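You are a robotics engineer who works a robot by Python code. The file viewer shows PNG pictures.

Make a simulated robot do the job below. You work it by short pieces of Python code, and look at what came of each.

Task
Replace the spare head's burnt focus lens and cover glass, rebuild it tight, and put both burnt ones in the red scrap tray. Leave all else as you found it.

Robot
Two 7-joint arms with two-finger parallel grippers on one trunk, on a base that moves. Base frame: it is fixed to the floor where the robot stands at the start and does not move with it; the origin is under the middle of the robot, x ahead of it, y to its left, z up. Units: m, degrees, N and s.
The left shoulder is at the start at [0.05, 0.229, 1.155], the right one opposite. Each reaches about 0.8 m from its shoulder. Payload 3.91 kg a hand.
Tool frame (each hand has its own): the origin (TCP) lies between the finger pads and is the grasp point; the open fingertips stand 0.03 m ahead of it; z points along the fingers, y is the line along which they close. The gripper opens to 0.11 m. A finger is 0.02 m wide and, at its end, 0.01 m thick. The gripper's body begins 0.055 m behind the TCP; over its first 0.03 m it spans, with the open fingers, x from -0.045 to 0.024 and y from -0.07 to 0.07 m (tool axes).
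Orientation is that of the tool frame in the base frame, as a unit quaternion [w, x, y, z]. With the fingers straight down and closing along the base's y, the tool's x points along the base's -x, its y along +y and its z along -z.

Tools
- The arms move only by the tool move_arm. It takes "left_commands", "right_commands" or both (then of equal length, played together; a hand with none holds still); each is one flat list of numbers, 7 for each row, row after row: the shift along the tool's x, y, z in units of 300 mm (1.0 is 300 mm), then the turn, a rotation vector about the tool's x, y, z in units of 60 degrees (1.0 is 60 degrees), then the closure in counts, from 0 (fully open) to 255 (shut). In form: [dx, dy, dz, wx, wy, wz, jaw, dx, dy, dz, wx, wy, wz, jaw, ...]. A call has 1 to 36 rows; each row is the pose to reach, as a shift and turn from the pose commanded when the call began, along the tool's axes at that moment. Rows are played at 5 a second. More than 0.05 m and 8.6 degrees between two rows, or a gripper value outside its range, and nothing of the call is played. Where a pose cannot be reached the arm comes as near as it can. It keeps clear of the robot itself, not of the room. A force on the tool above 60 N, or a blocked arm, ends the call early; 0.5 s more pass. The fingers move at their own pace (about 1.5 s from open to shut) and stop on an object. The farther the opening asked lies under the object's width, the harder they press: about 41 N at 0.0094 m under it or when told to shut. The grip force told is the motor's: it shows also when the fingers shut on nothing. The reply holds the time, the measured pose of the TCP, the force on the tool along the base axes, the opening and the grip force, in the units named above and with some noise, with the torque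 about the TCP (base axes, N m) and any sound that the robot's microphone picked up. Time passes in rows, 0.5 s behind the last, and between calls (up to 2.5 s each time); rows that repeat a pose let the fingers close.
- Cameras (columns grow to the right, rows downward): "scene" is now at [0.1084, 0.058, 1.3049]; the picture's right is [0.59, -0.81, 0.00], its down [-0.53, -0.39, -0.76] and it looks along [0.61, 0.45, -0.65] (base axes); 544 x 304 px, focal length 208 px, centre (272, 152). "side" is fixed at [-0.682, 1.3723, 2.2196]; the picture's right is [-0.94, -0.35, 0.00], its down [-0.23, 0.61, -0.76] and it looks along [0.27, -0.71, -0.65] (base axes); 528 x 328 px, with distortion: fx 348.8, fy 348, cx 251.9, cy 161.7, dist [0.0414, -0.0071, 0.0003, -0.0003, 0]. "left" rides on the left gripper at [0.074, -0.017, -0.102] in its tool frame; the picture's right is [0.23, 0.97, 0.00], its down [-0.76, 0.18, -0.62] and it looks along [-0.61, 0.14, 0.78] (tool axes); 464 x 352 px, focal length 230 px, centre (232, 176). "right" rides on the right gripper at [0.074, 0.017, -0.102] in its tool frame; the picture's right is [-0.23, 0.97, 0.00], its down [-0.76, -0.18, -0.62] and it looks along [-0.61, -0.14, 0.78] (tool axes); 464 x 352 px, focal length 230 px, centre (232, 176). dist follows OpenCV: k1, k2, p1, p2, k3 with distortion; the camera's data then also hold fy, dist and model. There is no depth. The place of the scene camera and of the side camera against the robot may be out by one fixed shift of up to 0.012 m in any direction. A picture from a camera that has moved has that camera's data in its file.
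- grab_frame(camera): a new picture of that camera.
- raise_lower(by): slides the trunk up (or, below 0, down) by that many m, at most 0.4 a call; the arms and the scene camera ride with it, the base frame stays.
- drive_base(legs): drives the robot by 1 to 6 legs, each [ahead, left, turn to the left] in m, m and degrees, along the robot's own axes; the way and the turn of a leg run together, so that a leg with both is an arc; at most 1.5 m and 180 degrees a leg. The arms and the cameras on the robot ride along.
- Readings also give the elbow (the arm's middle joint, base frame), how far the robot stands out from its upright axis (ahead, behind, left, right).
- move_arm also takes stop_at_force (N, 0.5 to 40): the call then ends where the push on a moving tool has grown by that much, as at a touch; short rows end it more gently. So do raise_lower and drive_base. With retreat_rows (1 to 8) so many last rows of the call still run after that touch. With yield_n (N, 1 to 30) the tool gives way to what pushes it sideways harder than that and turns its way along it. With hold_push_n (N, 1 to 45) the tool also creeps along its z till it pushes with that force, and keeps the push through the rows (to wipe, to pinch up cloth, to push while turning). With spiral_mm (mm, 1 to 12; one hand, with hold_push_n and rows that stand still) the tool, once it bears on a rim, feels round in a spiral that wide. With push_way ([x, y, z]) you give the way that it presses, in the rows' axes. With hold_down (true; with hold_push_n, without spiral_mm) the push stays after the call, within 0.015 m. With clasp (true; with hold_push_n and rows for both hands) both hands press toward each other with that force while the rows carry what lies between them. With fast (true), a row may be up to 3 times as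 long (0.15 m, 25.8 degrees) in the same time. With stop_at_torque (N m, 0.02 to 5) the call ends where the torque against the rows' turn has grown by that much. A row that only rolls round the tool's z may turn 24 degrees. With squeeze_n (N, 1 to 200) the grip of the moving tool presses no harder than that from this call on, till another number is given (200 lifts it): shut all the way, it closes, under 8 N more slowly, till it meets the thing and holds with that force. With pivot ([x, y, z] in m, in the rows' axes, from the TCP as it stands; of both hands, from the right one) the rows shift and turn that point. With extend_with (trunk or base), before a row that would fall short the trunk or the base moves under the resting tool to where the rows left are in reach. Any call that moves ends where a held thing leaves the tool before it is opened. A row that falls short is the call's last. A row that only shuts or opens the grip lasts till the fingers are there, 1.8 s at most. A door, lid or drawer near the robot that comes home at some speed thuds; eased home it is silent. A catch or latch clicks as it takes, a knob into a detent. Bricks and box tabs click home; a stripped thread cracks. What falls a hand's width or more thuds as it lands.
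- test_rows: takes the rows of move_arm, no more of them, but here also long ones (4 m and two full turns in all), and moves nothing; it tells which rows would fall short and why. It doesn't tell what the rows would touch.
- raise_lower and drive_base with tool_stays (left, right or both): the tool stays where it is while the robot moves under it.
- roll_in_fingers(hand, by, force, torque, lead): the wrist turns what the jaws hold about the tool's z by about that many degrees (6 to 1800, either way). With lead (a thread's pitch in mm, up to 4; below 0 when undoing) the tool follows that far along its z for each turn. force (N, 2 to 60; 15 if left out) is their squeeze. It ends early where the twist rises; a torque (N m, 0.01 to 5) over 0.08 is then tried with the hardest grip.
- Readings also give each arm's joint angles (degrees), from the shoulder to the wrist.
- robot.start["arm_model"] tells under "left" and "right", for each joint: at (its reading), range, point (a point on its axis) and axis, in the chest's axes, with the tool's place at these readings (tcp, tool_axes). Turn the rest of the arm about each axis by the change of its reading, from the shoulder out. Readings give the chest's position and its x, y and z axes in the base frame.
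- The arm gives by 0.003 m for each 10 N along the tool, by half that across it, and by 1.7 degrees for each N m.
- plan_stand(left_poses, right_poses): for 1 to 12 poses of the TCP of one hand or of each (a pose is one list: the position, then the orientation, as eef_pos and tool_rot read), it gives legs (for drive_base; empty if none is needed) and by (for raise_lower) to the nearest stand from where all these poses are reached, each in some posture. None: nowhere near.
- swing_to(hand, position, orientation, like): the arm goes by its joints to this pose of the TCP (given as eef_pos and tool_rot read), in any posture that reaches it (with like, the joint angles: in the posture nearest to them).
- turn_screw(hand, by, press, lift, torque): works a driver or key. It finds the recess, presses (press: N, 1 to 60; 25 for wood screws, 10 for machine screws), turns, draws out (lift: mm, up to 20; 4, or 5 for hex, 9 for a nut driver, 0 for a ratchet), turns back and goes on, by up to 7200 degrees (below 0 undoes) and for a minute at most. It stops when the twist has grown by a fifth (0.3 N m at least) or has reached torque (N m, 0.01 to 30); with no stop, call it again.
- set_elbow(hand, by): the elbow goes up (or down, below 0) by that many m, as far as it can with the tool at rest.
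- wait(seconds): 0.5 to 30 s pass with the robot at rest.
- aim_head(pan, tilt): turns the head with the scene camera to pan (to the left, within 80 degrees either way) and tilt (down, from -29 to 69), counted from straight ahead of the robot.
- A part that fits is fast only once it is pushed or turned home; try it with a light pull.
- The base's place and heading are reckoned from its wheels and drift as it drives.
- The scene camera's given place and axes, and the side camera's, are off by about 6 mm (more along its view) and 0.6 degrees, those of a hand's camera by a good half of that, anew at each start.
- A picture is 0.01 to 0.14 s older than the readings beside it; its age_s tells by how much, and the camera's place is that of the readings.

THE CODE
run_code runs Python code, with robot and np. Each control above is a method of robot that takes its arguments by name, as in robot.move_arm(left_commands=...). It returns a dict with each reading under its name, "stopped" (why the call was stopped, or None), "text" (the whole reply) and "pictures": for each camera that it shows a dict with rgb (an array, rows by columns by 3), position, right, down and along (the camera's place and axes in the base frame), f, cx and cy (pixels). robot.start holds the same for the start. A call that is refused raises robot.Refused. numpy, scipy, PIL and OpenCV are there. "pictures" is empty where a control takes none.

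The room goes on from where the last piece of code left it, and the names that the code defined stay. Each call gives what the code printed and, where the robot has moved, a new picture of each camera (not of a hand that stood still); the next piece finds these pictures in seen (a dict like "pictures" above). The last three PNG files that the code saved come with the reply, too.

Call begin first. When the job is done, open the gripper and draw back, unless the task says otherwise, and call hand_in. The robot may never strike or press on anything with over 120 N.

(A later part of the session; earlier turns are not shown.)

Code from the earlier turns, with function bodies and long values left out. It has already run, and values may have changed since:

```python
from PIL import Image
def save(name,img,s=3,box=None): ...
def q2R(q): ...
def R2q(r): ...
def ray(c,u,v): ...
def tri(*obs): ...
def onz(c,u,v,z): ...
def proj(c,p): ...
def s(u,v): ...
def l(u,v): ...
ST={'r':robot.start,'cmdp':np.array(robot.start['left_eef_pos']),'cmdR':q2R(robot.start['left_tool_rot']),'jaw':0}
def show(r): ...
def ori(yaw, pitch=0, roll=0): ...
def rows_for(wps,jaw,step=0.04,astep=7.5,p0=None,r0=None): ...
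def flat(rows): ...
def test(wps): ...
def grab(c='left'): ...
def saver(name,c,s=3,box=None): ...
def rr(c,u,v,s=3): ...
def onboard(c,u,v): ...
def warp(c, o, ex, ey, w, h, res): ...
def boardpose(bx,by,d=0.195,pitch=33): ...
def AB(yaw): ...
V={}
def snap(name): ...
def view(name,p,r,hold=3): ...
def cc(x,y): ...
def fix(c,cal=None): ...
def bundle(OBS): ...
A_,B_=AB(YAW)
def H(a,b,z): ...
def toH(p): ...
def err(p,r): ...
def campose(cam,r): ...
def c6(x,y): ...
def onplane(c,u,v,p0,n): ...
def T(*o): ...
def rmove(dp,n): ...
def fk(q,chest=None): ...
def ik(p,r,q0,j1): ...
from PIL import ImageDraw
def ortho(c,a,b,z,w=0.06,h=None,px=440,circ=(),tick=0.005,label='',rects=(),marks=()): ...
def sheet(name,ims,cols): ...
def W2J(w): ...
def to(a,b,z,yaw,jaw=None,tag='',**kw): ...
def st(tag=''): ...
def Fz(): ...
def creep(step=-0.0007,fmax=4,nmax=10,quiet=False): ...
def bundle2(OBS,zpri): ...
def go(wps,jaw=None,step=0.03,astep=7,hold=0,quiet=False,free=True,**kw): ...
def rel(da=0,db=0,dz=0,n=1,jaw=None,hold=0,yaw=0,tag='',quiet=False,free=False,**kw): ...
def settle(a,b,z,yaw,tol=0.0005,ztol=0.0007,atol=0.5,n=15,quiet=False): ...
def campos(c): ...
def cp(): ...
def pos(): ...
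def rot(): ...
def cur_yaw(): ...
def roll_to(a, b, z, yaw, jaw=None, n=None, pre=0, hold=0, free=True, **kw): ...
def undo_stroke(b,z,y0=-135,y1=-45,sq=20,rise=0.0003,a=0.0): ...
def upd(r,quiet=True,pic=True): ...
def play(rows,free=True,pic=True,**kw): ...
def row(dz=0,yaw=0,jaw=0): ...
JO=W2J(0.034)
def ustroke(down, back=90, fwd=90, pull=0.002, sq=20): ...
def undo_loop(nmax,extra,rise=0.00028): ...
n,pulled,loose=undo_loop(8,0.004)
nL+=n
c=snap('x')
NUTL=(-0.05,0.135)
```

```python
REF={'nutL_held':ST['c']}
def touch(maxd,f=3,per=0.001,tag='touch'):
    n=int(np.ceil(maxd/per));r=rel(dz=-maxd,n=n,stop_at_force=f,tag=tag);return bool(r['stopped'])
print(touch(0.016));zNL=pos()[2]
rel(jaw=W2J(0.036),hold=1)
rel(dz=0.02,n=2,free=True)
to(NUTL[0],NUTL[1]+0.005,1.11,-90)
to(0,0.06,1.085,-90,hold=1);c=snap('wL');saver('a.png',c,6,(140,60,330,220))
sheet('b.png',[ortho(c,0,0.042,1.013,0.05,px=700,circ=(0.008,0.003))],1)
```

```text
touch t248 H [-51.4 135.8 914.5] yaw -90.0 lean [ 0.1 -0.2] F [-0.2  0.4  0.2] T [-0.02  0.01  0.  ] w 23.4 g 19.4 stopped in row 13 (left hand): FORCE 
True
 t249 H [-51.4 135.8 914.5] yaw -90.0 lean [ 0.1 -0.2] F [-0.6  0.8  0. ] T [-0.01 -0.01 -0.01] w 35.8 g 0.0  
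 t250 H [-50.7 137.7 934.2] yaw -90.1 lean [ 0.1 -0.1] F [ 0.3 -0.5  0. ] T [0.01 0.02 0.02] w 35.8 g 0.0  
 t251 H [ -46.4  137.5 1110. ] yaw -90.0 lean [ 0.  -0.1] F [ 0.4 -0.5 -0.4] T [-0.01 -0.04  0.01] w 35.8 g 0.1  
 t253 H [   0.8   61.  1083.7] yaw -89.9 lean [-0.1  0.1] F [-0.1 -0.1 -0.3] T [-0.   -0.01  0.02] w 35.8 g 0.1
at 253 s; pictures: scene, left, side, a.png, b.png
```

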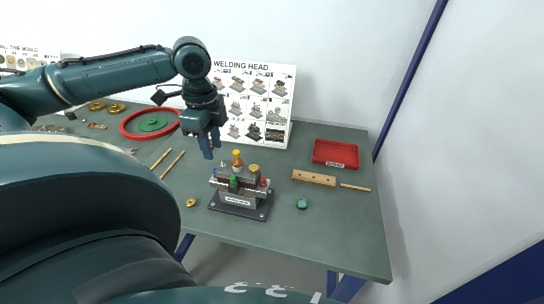

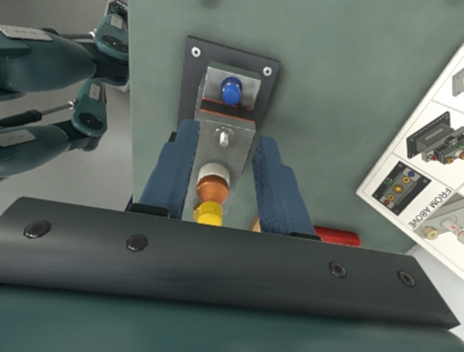

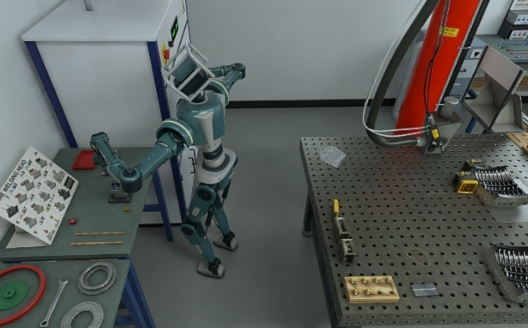

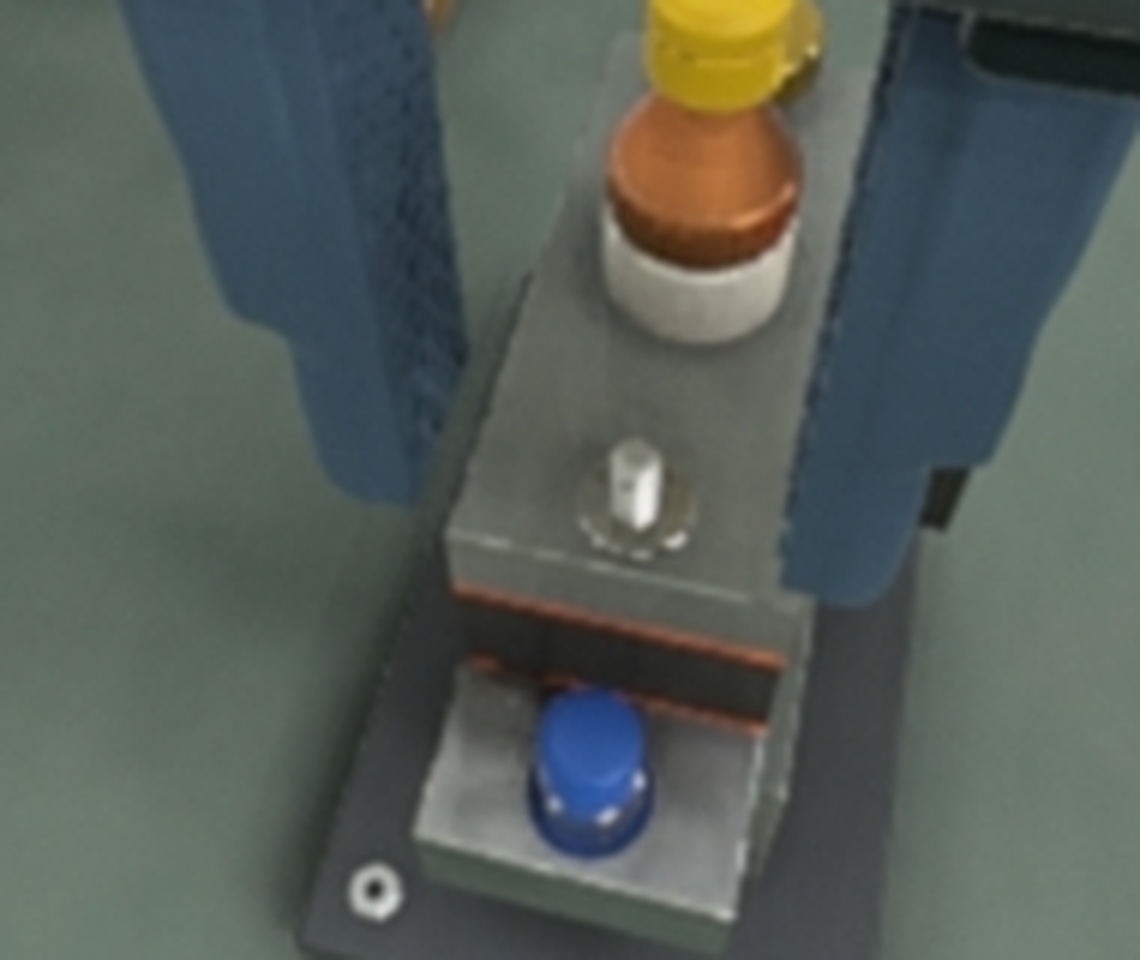

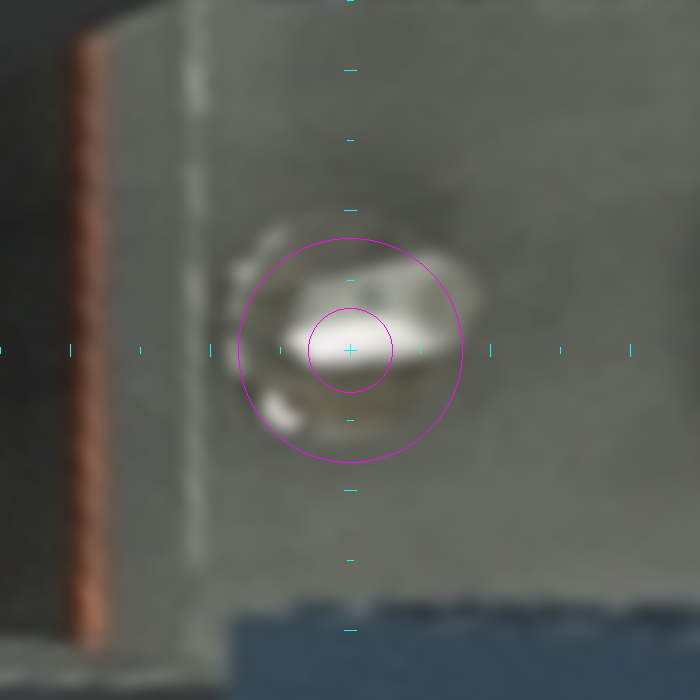

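```python
to(0,0.05,1.12,-90,jaw=JO)
to(0,-0.042,1.12,-90)
to(0,-0.042,1.07,-90,hold=1);c=snap('preR');saver('a.png',c,6,(140,60,330,220))
to(0,-0.042,1.065,-135)
to(0,-0.042,1.047,-135,step=0.005,hold=1)
rel(jaw=255,hold=2,squeeze_n=25,tag='grip')
for i in range(5): rel(yaw=1,hold=1)
rel(yaw=85,n=4,hold=1);nR=90
```

```text
t254 H [   1.7   49.9 1121.3] yaw -90.0 lean [ 0. -0.] F [ 0.6 -0.3  0.4] T [ 0.01 -0.04  0.02] w 33.6 g 0.1  
 t256 H [  -0.4  -45.  1118.3] yaw -90.0 lean [-0. -0.] F [0.5 0.6 0.4] T [-0.01  0.01 -0.01] w 33.6 g 0.1  
 t257 H [   1.3  -43.1 1071.5] yaw -90.0 lean [-0.  0.] F [-0.1  0.3  0.5] T [-0.01  0.03  0.02] w 33.6 g 0.0  
 t259 H [  -0.9  -42.2 1064.6] yaw -134.9 lean [-0.2 -0. ] F [-0.2 -0.   0.2] T [-0.   -0.01  0.  ] w 33.6 g 0.1  
 t260 H [   0.4  -42.  1046.8] yaw -134.8 lean [-0.1  0.1] F [-1.3 -0.7 -1.1] T [-0.02 -0.01  0.03] w 33.6 g 0.0  
grip t261 H [   0.   -41.6 1046.8] yaw -134.8 lean [-0.2  0.2] F [0.4 1.5 0.6] T [ 0.03 -0.01  0.03] w 23.2 g 23.9  
 t262 H [   0.   -41.7 1046.5] yaw -134.3 lean [-0.2  0.2] F [-2.8  0.3  1.7] T [-0.01  0.   -0.09] w 23.2 g 23.5  
 t262 H [   0.4  -42.5 1047.8] yaw -133.4 lean [-0.1  0.1] F [-0.7  0.9  2.6] T [ 0.05  0.01 -0.07] w 23.2 g 23.8  
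 t263 H [   0.8  -41.8 1047.1] yaw -132.0 lean [-0.2  0.1] F [-2.9  1.9  3. ] T [-0.03  0.   -0.07] w 23.2 g 24.3  
 t263 H [   0.5  -41.7 1047.1] yaw -131.0 lean [-0.2  0.1] F [-3.2  2.6  2.8] T [-0.06 -0.03 -0.06] w 23.2 g 24.0  
 t264 H [  -0.5  -42.7 1047.3] yaw -130.1 lean [-0.2 -0. ] F [-0.6  1.1  2.5] T [ 0.02  0.   -0.05] w 23.2 g 23.8  
 t265 H [  -0.8  -41.9 1047.4] yaw -45.0 lean [-0.1 -0.1] F [ 0.5 -1.5  0.4] T [-0.02 -0.04 -0.03] w 23.2 g 23.7
at 265 s; pictures: scene, left, side, a.png
```

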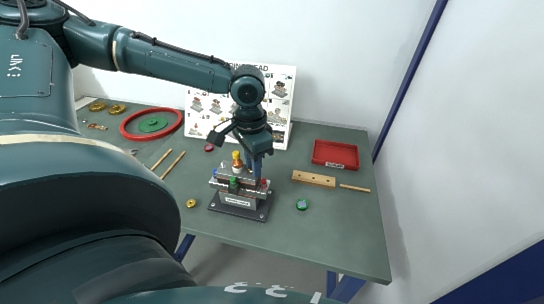

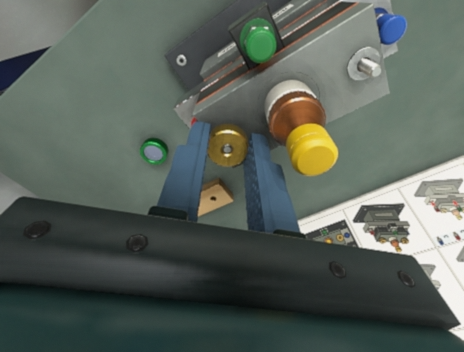

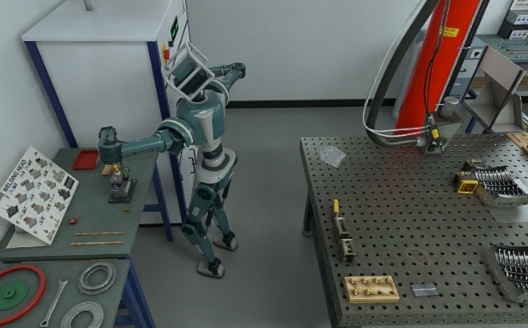

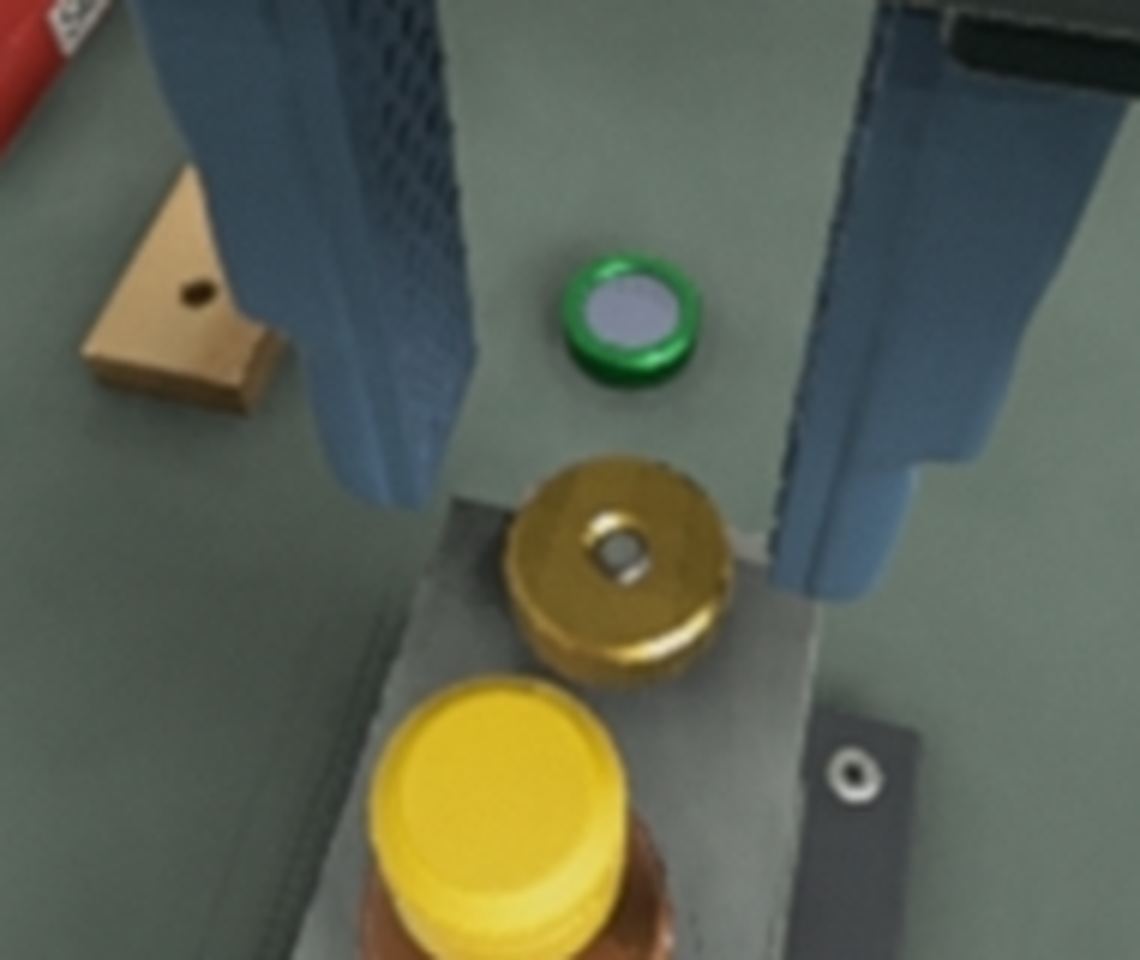

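```python
n,pulled,loose=undo_loop(18,0.0);nR+=n;print(nR,loose)
c=snap('x');saver('b.png',c,6,(140,60,330,220))
```

```text
t270 H [   0.   -42.4 1047.4] yaw -45.0 lean [-0.4  0. ] F [-1.1  2.3 -5.7] T [0.01 0.03 0.03] w 23.5 g 19.6  
 t274 H [  -0.3  -42.2 1047.5] yaw -45.1 lean [-0.4  0.3] F [-3.  -1.9 -8.2] T [ 0.02 -0.04  0.02] w 23.5 g 19.5  
 t279 H [   0.1  -42.4 1047.9] yaw -45.0 lean [-0.3  0.2] F [-1.1 -1.1 -9.8] T [-0.02 -0.01  0.04] w 23.5 g 19.5  
 t284 H [   0.1  -42.2 1048.7] yaw -45.0 lean [-0.4  0.3] F [-3.4  2.6 -1.8] T [0.05 0.03 0.01] w 23.6 g 17.9  
  more t284 H [  -0.   -42.1 1049. ] yaw -44.9 lean [-0.5  0.1] F [-3.4  0.1 -9.9] T [ 0.05 -0.02  0.  ] w 23.6 g 18.0  
 t289 H [   0.3  -42.5 1048.9] yaw -45.0 lean [-0.4  0.3] F [-3.4  1.  -4.6] T [-0.01  0.02  0.01] w 23.6 g 20.1  
 t294 H [   0.4  -42.2 1047.9] yaw -45.0 lean [-0.6  0.4] F [-2.3 -0.  -8.3] T [0.02 0.   0.04] w 23.5 g 18.2  
 t299 H [   0.7  -41.4 1049.1] yaw -45.1 lean [-0.3  0.2] F [-3.1  0.7 -4.6] T [ 0.06  0.02 -0.02] w 23.5 g 18.7  
 t304 H [  -0.5  -41.7 1048.9] yaw -45.0 lean [-0.4  0.3] F [-2.5  0.4 -7.6] T [-0.02  0.03 -0.01] w 23.5 g 18.0  
 t308 H [  -0.6  -42.3 1051.2] yaw -44.9 lean [-0.4  0.3] F [-1.4  1.5 -9.4] T [0.05 0.02 0.02] w 23.4 g 19.2  
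 t313 H [  -0.7  -42.1 1051.2] yaw -44.8 lean [-0.3  0.2] F [-2.7  0.3 -7.8] T [0.02 0.05 0.01] w 23.4 g 19.9  
 t318 H [  -0.3  -42.7 1051.4] yaw -45.1 lean [-0.4  0.4] F [-1.4  2.5 -9.2] T [ 0.09 -0.02  0.04] w 23.7 g 18.1  
 t323 H [   1.1  -42.8 1052.1] yaw -44.8 lean [-0.4  0.3] F [-1.6  2.  -4.6] T [0.07 0.03 0.01] w 23.7 g 17.4  
 t328 H [   0.9  -42.5 1052.2] yaw -44.8 lean [-0.2 -0.1] F [-0.7 -0.4 -6.3] T [-0.05 -0.01  0.07] w 23.7 g 18.7  
 t333 H [   0.7  -43.1 1052.2] yaw -44.9 lean [-0.4  0.2] F [-1.4  0.3 -8.4] T [-0.01 -0.04  0.03] w 23.2 g 19.6  
 t337 H [   0.4  -42.2 1050.8] yaw -44.6 lean [-0.4  0.2] F [-3.3 -0.1 -8.2] T [-0.02 -0.04  0.  ] w 23.3 g 18.7  
 t342 H [   0.9  -41.9 1055.6] yaw -45.0 lean [0. 0.] F [ 0.4 -0.1 -0.3] T [0.   0.01 0.02] w 23.3 g 18.6  
  more t343 H [  -0.7  -43.  1056.5] yaw -45.0 lean [-0.1  0.1] F [-0.8  2.5 -0.5] T [ 0.01  0.02 -0.01] w 23.3 g 18.5  
1530 True
at 343 s; pictures: scene, left, side, b.png
```

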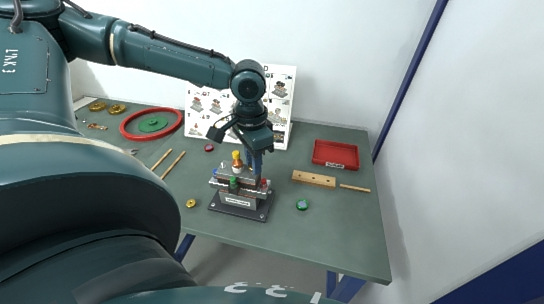

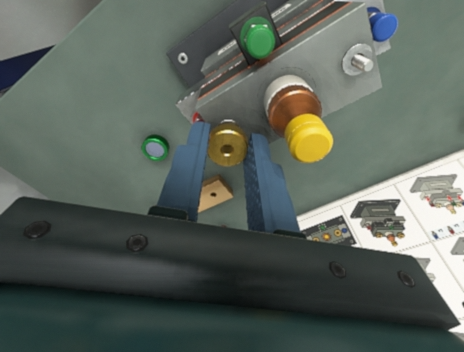

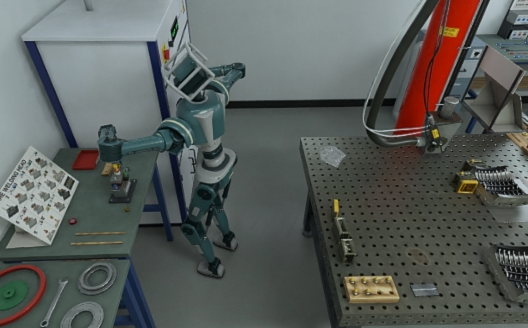

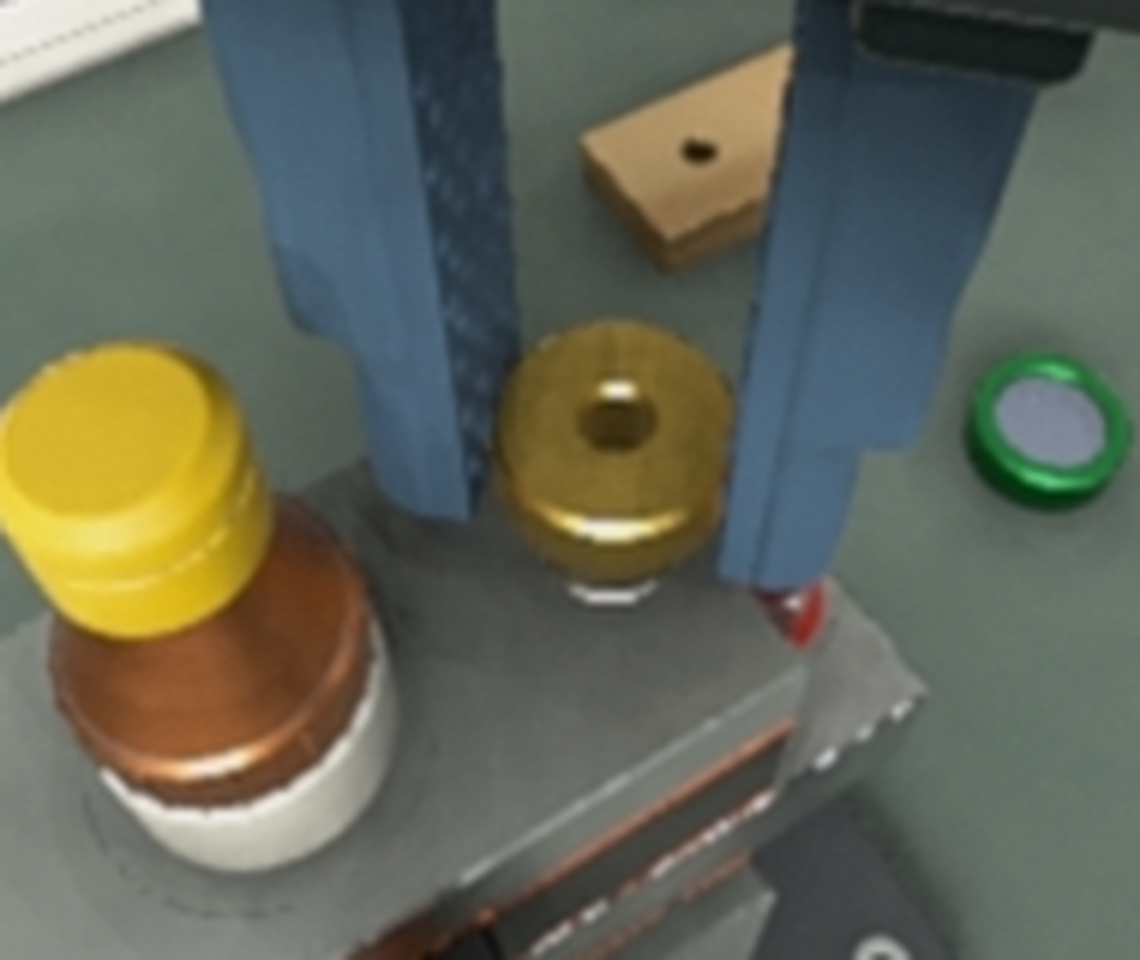

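```python
rel(dz=0.006,n=4,hold=1);rel(dz=0.012,n=4,hold=1,free=True)
to(0,-0.042,1.125,-70)
NUTR=(0.03,0.16)
to(*NUTR,1.125,-90)
to(*NUTR,0.926,-90,hold=1)
REF['nutR_held']=ST['c']
print(touch(0.016));zNR=pos()[2]
rel(jaw=W2J(0.036),hold=1)
rel(dz=0.02,n=2,free=True)
to(*NUTR,1.0,-90);c=snap('nuts');saver('a.png',c,3)
to(*NUTR,1.125,-90)
```

```text
t344 H [   0.2  -43.7 1062.7] yaw -45.0 lean [-0.  -0.1] F [ 1.5 -1.4 -0.1] T [-0.01  0.03  0.04] w 23.3 g 18.6  
 t345 H [   0.7  -42.4 1074.3] yaw -45.0 lean [-0.  -0.1] F [-0.2 -0.7  0.6] T [ 0.    0.   -0.05] w 23.3 g 18.1  
 t347 H [  -0.9  -41.8 1124.5] yaw -69.9 lean [-0.1  0.1] F [-0.1  0.4 -0.8] T [ 0.01 -0.03  0.01] w 23.3 g 18.6  
 t348 H [  31.   161.5 1123.9] yaw -90.1 lean [-0.2  0.4] F [ 0.4 -0.6  0.5] T [ 0.02 -0.04 -0.03] w 23.3 g 18.3  
 t350 H [ 28.9 157.8 926.6] yaw -90.0 lean [-0.1  0.3] F [ 0.2  0.5 -0.7] T [-0.   -0.01 -0.02] w 23.3 g 18.9  
touch t354 H [ 30.3 159.1 915.1] yaw -90.0 lean [-0.2  0.4] F [ 0.1 -0.3  0.6] T [-0.02  0.02 -0.01] w 23.3 g 18.0 stopped in row 15 (left hand): FORCE 
True
 t355 H [ 30.2 159.8 915.1] yaw -89.9 lean [-0.2  0.1] F [-0.8 -0.1 -0.3] T [-0.01  0.   -0.05] w 35.8 g 0.1  
 t356 H [ 30.3 158.3 933.6] yaw -90.1 lean [-0.2  0.1] F [-0.9 -0.3  0.4] T [0. 0. 0.] w 35.8 g 0.1  
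 t357 H [  29.7  162.3 1000.9] yaw -90.1 lean [0.1 0.1] F [ 0.   0.  -0.1] T [-0.04 -0.02 -0.02] w 35.8 g 0.0  
 t359 H [  26.9  163.9 1124.1] yaw -90.0 lean [0.1 0.1] F [-0.5 -1.1  0.7] T [-0.03  0.01  0.  ] w 35.8 g 0.1
at 359 s; pictures: scene, left, side, a.png
```

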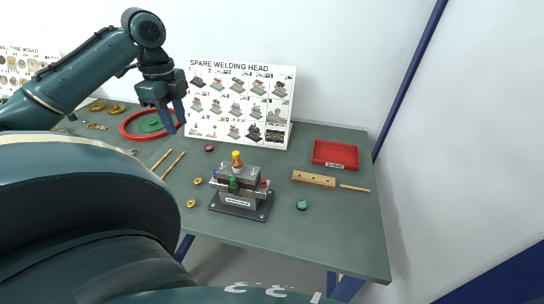

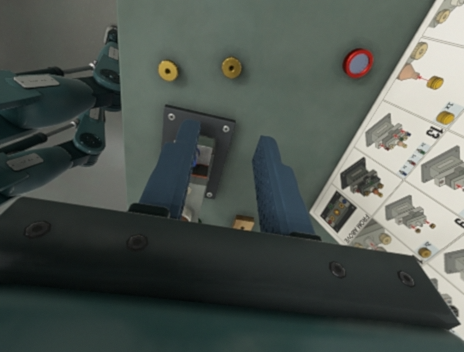

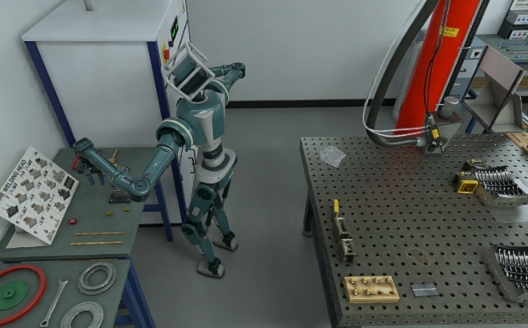

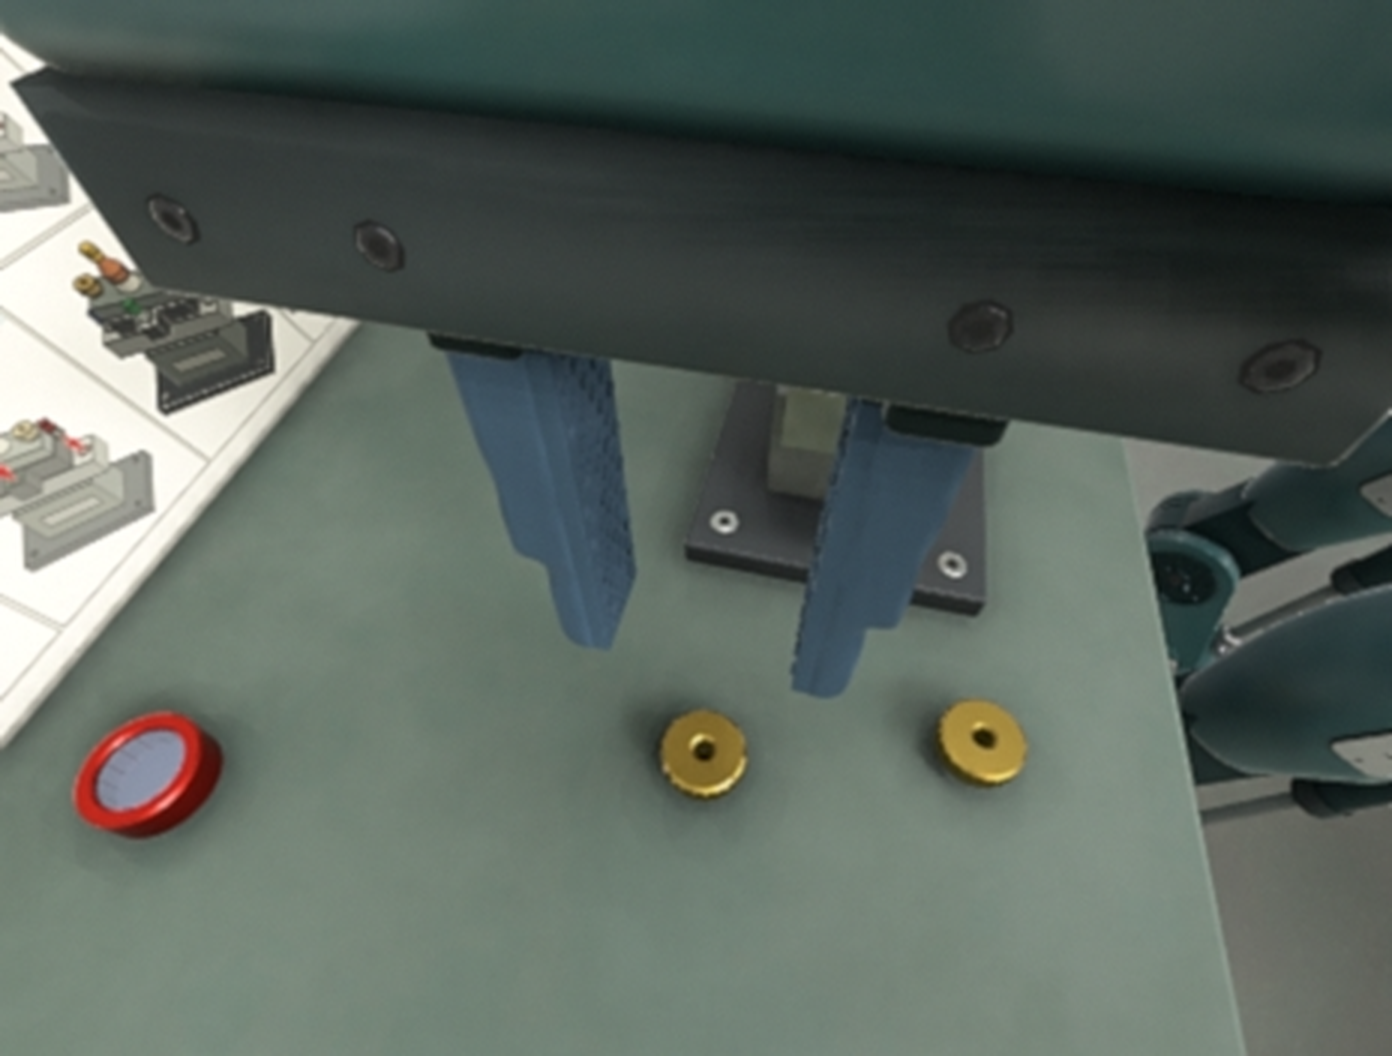

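```python
to(0,0.06,1.125,-45,jaw=0)
to(0,0,1.125,0,hold=1)
to(0,0,1.052,0,hold=2)
for i in range(3): rel(dz=0.001*(-1)**i,free=True)
c=snap('tp_pre');saver('a.png',c,4,(60,0,404,240))
ortho(c,0,0,1.0115,0.15,0.08,px=1400,rects=[(-0.024,0.024,-0.052,0.052)],marks=[(0,0.042,0.008),(0,-0.042,0.008)]).save('b.png')
```

```text
t361 H [   1.3   60.1 1125. ] yaw -44.7 lean [-0. -0.] F [0.1 0.8 0. ] T [-0.01  0.01  0.02] w 109.4 g 0.0  
 t362 H [   0.1    0.7 1124.3] yaw -0.0 lean [ 0.2 -0.2] F [-0.9 -0.5  0.9] T [ 0.01 -0.02  0.  ] w 109.4 g 0.1  
 t364 H [  -0.3   -0.9 1051.9] yaw -0.1 lean [ 0.2 -0.1] F [-0.3  0.5 -0.6] T [ 0.    0.   -0.01] w 109.4 g 0.0  
 t364 H [   0.3   -0.8 1053.6] yaw -0.2 lean [ 0.3 -0.1] F [ 0.3 -0.7  0.6] T [0.   0.01 0.  ] w 109.4 g 0.1  
 t365 H [  -1.   -2. 1052.] yaw -0.1 lean [ 0.3 -0.1] F [-0.4  0.1  0.9] T [ 0.01 -0.01 -0.01] w 109.4 g 0.1  
 t365 H [  -0.6   -0.4 1052.6] yaw -0.1 lean [ 0.2 -0.1] F [0.9 0.4 0.3] T [0.01 0.01 0.03] w 109.4 g 0.1
at 365 s; pictures: scene, left, side, a.png, b.png
```

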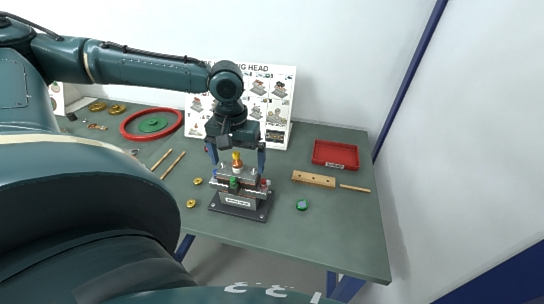

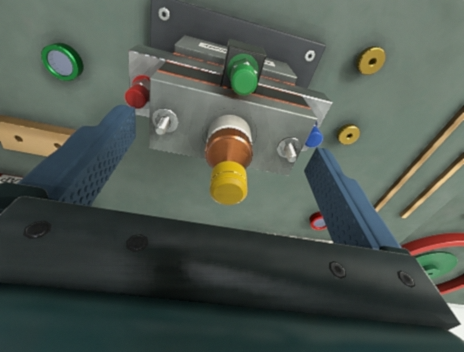

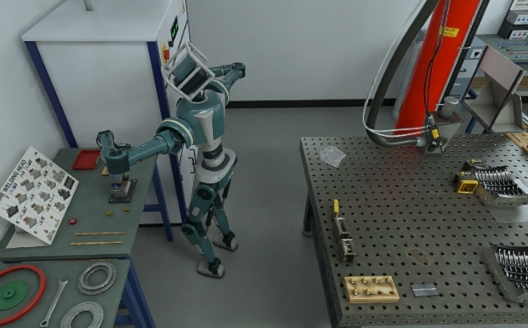

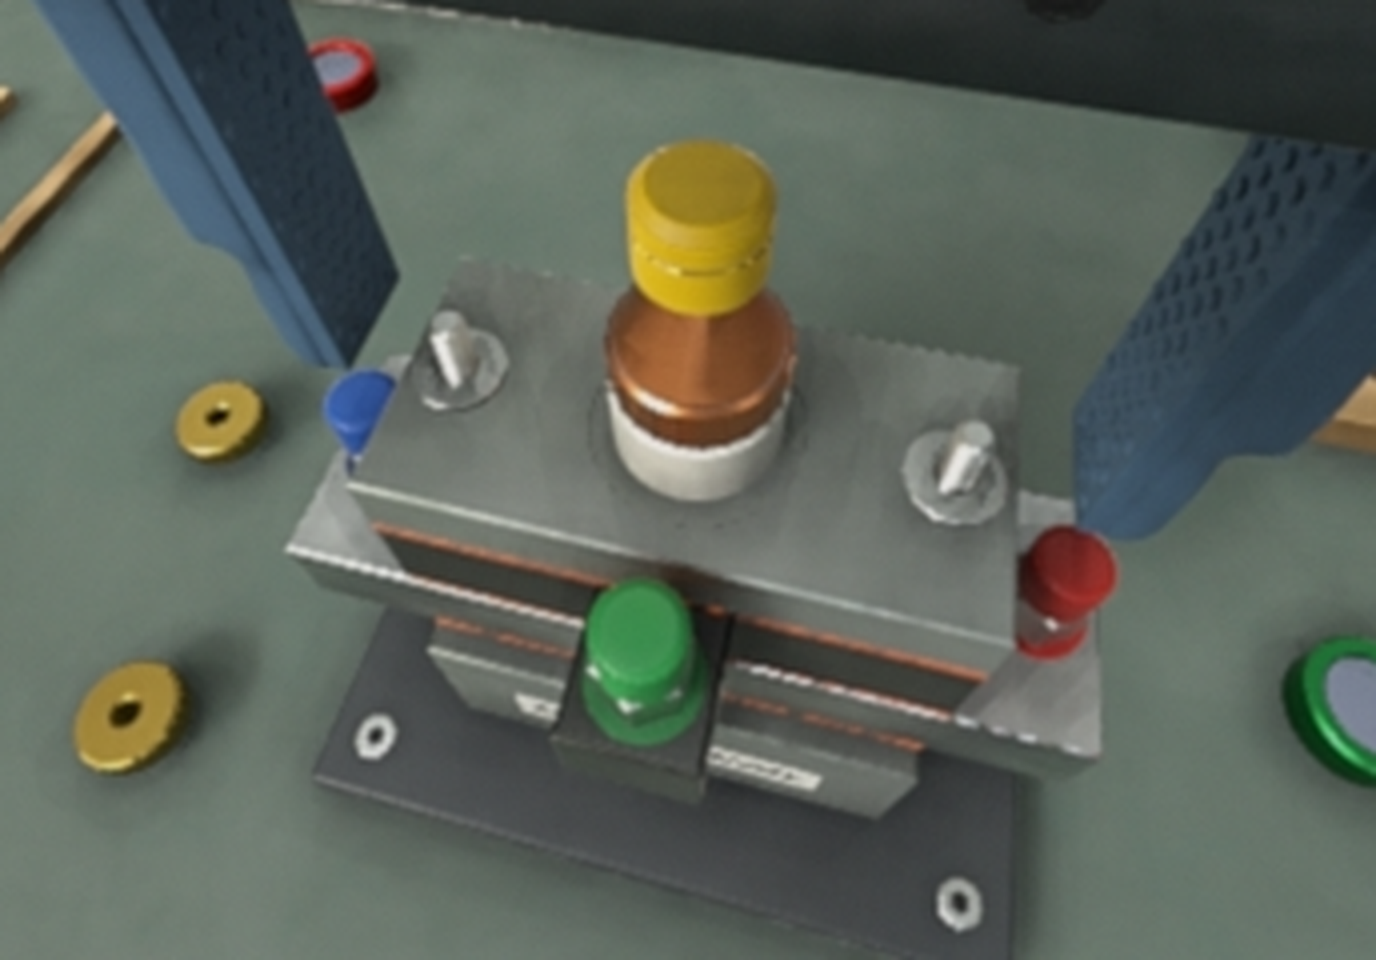

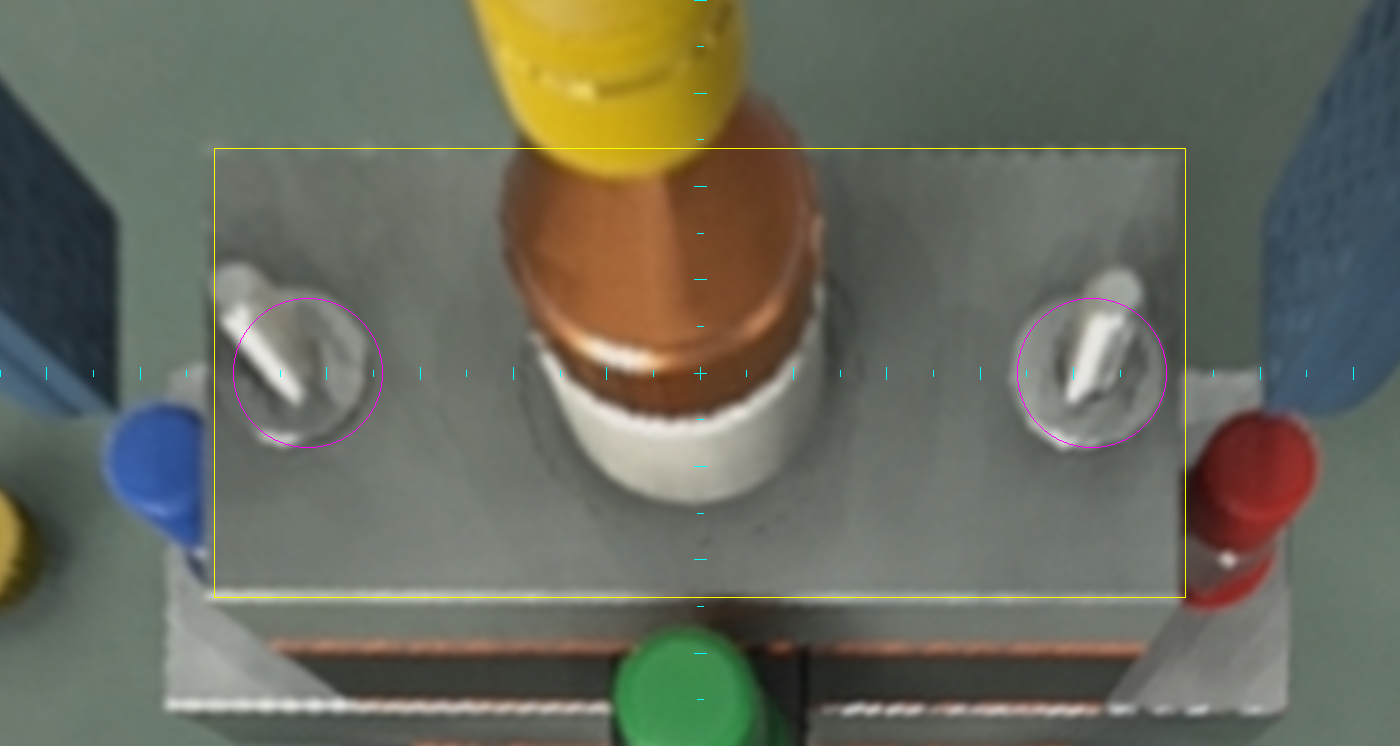

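```python
rel(db=0.001,quiet=True)
rel(dz=-0.024,n=12,stop_at_force=4,hold=1,free=True)
if not ST['r']['stopped']:
    c=snap('tp_open')
    rel(jaw=255,hold=2,squeeze_n=30,tag='grip');c=snap('tp_grip')
    for i in range(3): rel(dz=0.002,n=2,hold=3)
    c=snap('x');saver('a.png',c,4,(60,0,404,240))
```

```text
t369 H [   0.4    0.5 1028.6] yaw -0.1 lean [ 0.2 -0.1] F [ 0.4  0.3 -0.2] T [-0.03  0.01 -0.02] w 109.4 g 0.1  
grip t370 H [   0.4    0.3 1028.6] yaw -0.2 lean [ 0.2 -0.2] F [-1.1 -0.4 -1.3] T [ 0.    0.01 -0.01] w 103.9 g 24.0  
 t371 H [   0.1    0.7 1030. ] yaw -0.2 lean [ 0.2 -0.1] F [-0.5 -0.1 -3.1] T [0.01 0.01 0.  ] w 103.9 g 24.2  
 t372 H [   1.8    0.5 1032.1] yaw -0.2 lean [ 0.2 -0.1] F [-0.6  0.3 -3. ] T [-0.01  0.   -0.04] w 103.9 g 24.0  
 t373 H [   1.4    1.4 1034.8] yaw -0.3 lean [ 0.3 -0.2] F [-0.  -0.3 -3. ] T [ 0.02  0.03 -0.04] w 103.9 g 24.5
at 373 s; pictures: scene, left, side, a.png
```

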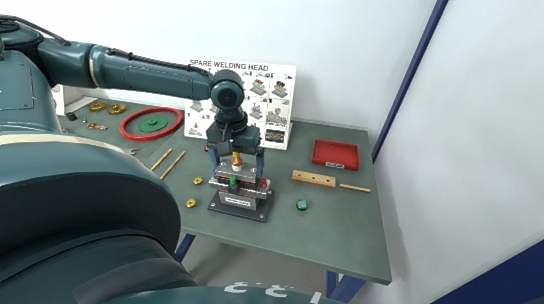

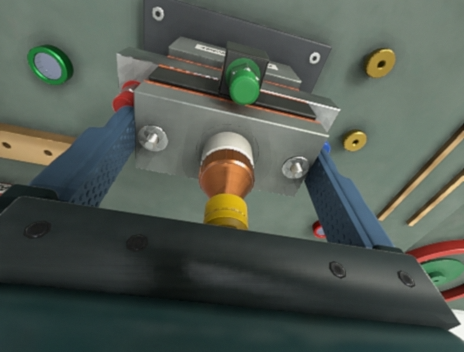

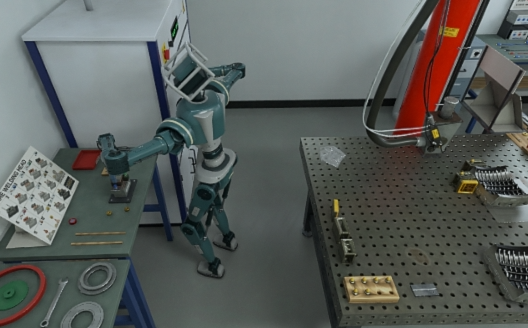

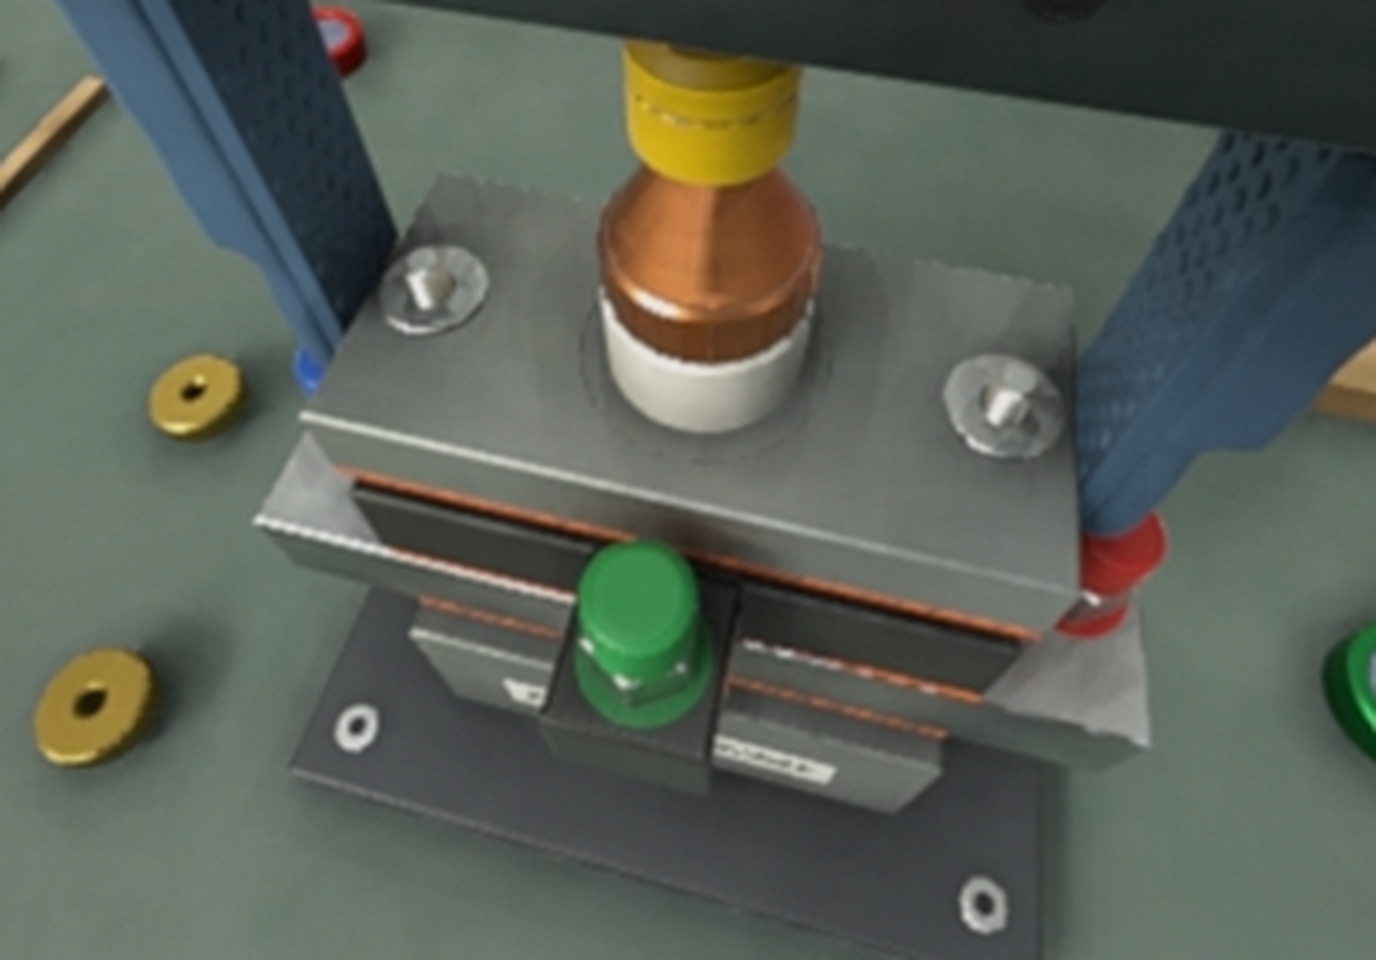

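```python
c0=snap('tp_l6')
upd(robot.wait(seconds=10));st()
c1=ST['c']
def front(c,a,z,w=0.13,h=0.05,px=1300,b=0):
    res=w/px
    im=Image.fromarray(warp(fix(c),H(a,b,z),-B_,np.array([0,0,1.]),w+1e-9,h+1e-9,res));d=ImageDraw.Draw(im)
    for k in range(int((z-h/2)*1000)+1,int((z+h/2)*1000)+1):
        y=im.height/2-(k/1000-z)/res
        if k%2==0: d.line([(0,y),(12 if k%10 else 25,y)],fill=(0,255,255))
        if k%10==0: d.text((28,y-5),str(k),fill=(0,255,255))
    return im
sheet('a.png',[front(V['tp_grip'],-0.024,0.998),front(c1,-0.024,0.998)],1)
s_=grab('scene');save('b.png',s_['rgb'],12,(195,135,285,215))
```

```text
t383 H [   1.4    1.3 1034.7] yaw -0.3 lean [ 0.3 -0.2] F [-0.1  0.6 -3.5] T [ 0.02  0.   -0.01] w 103.9 g 24.0
at 383 s; pictures: scene, side, a.png, b.png
```

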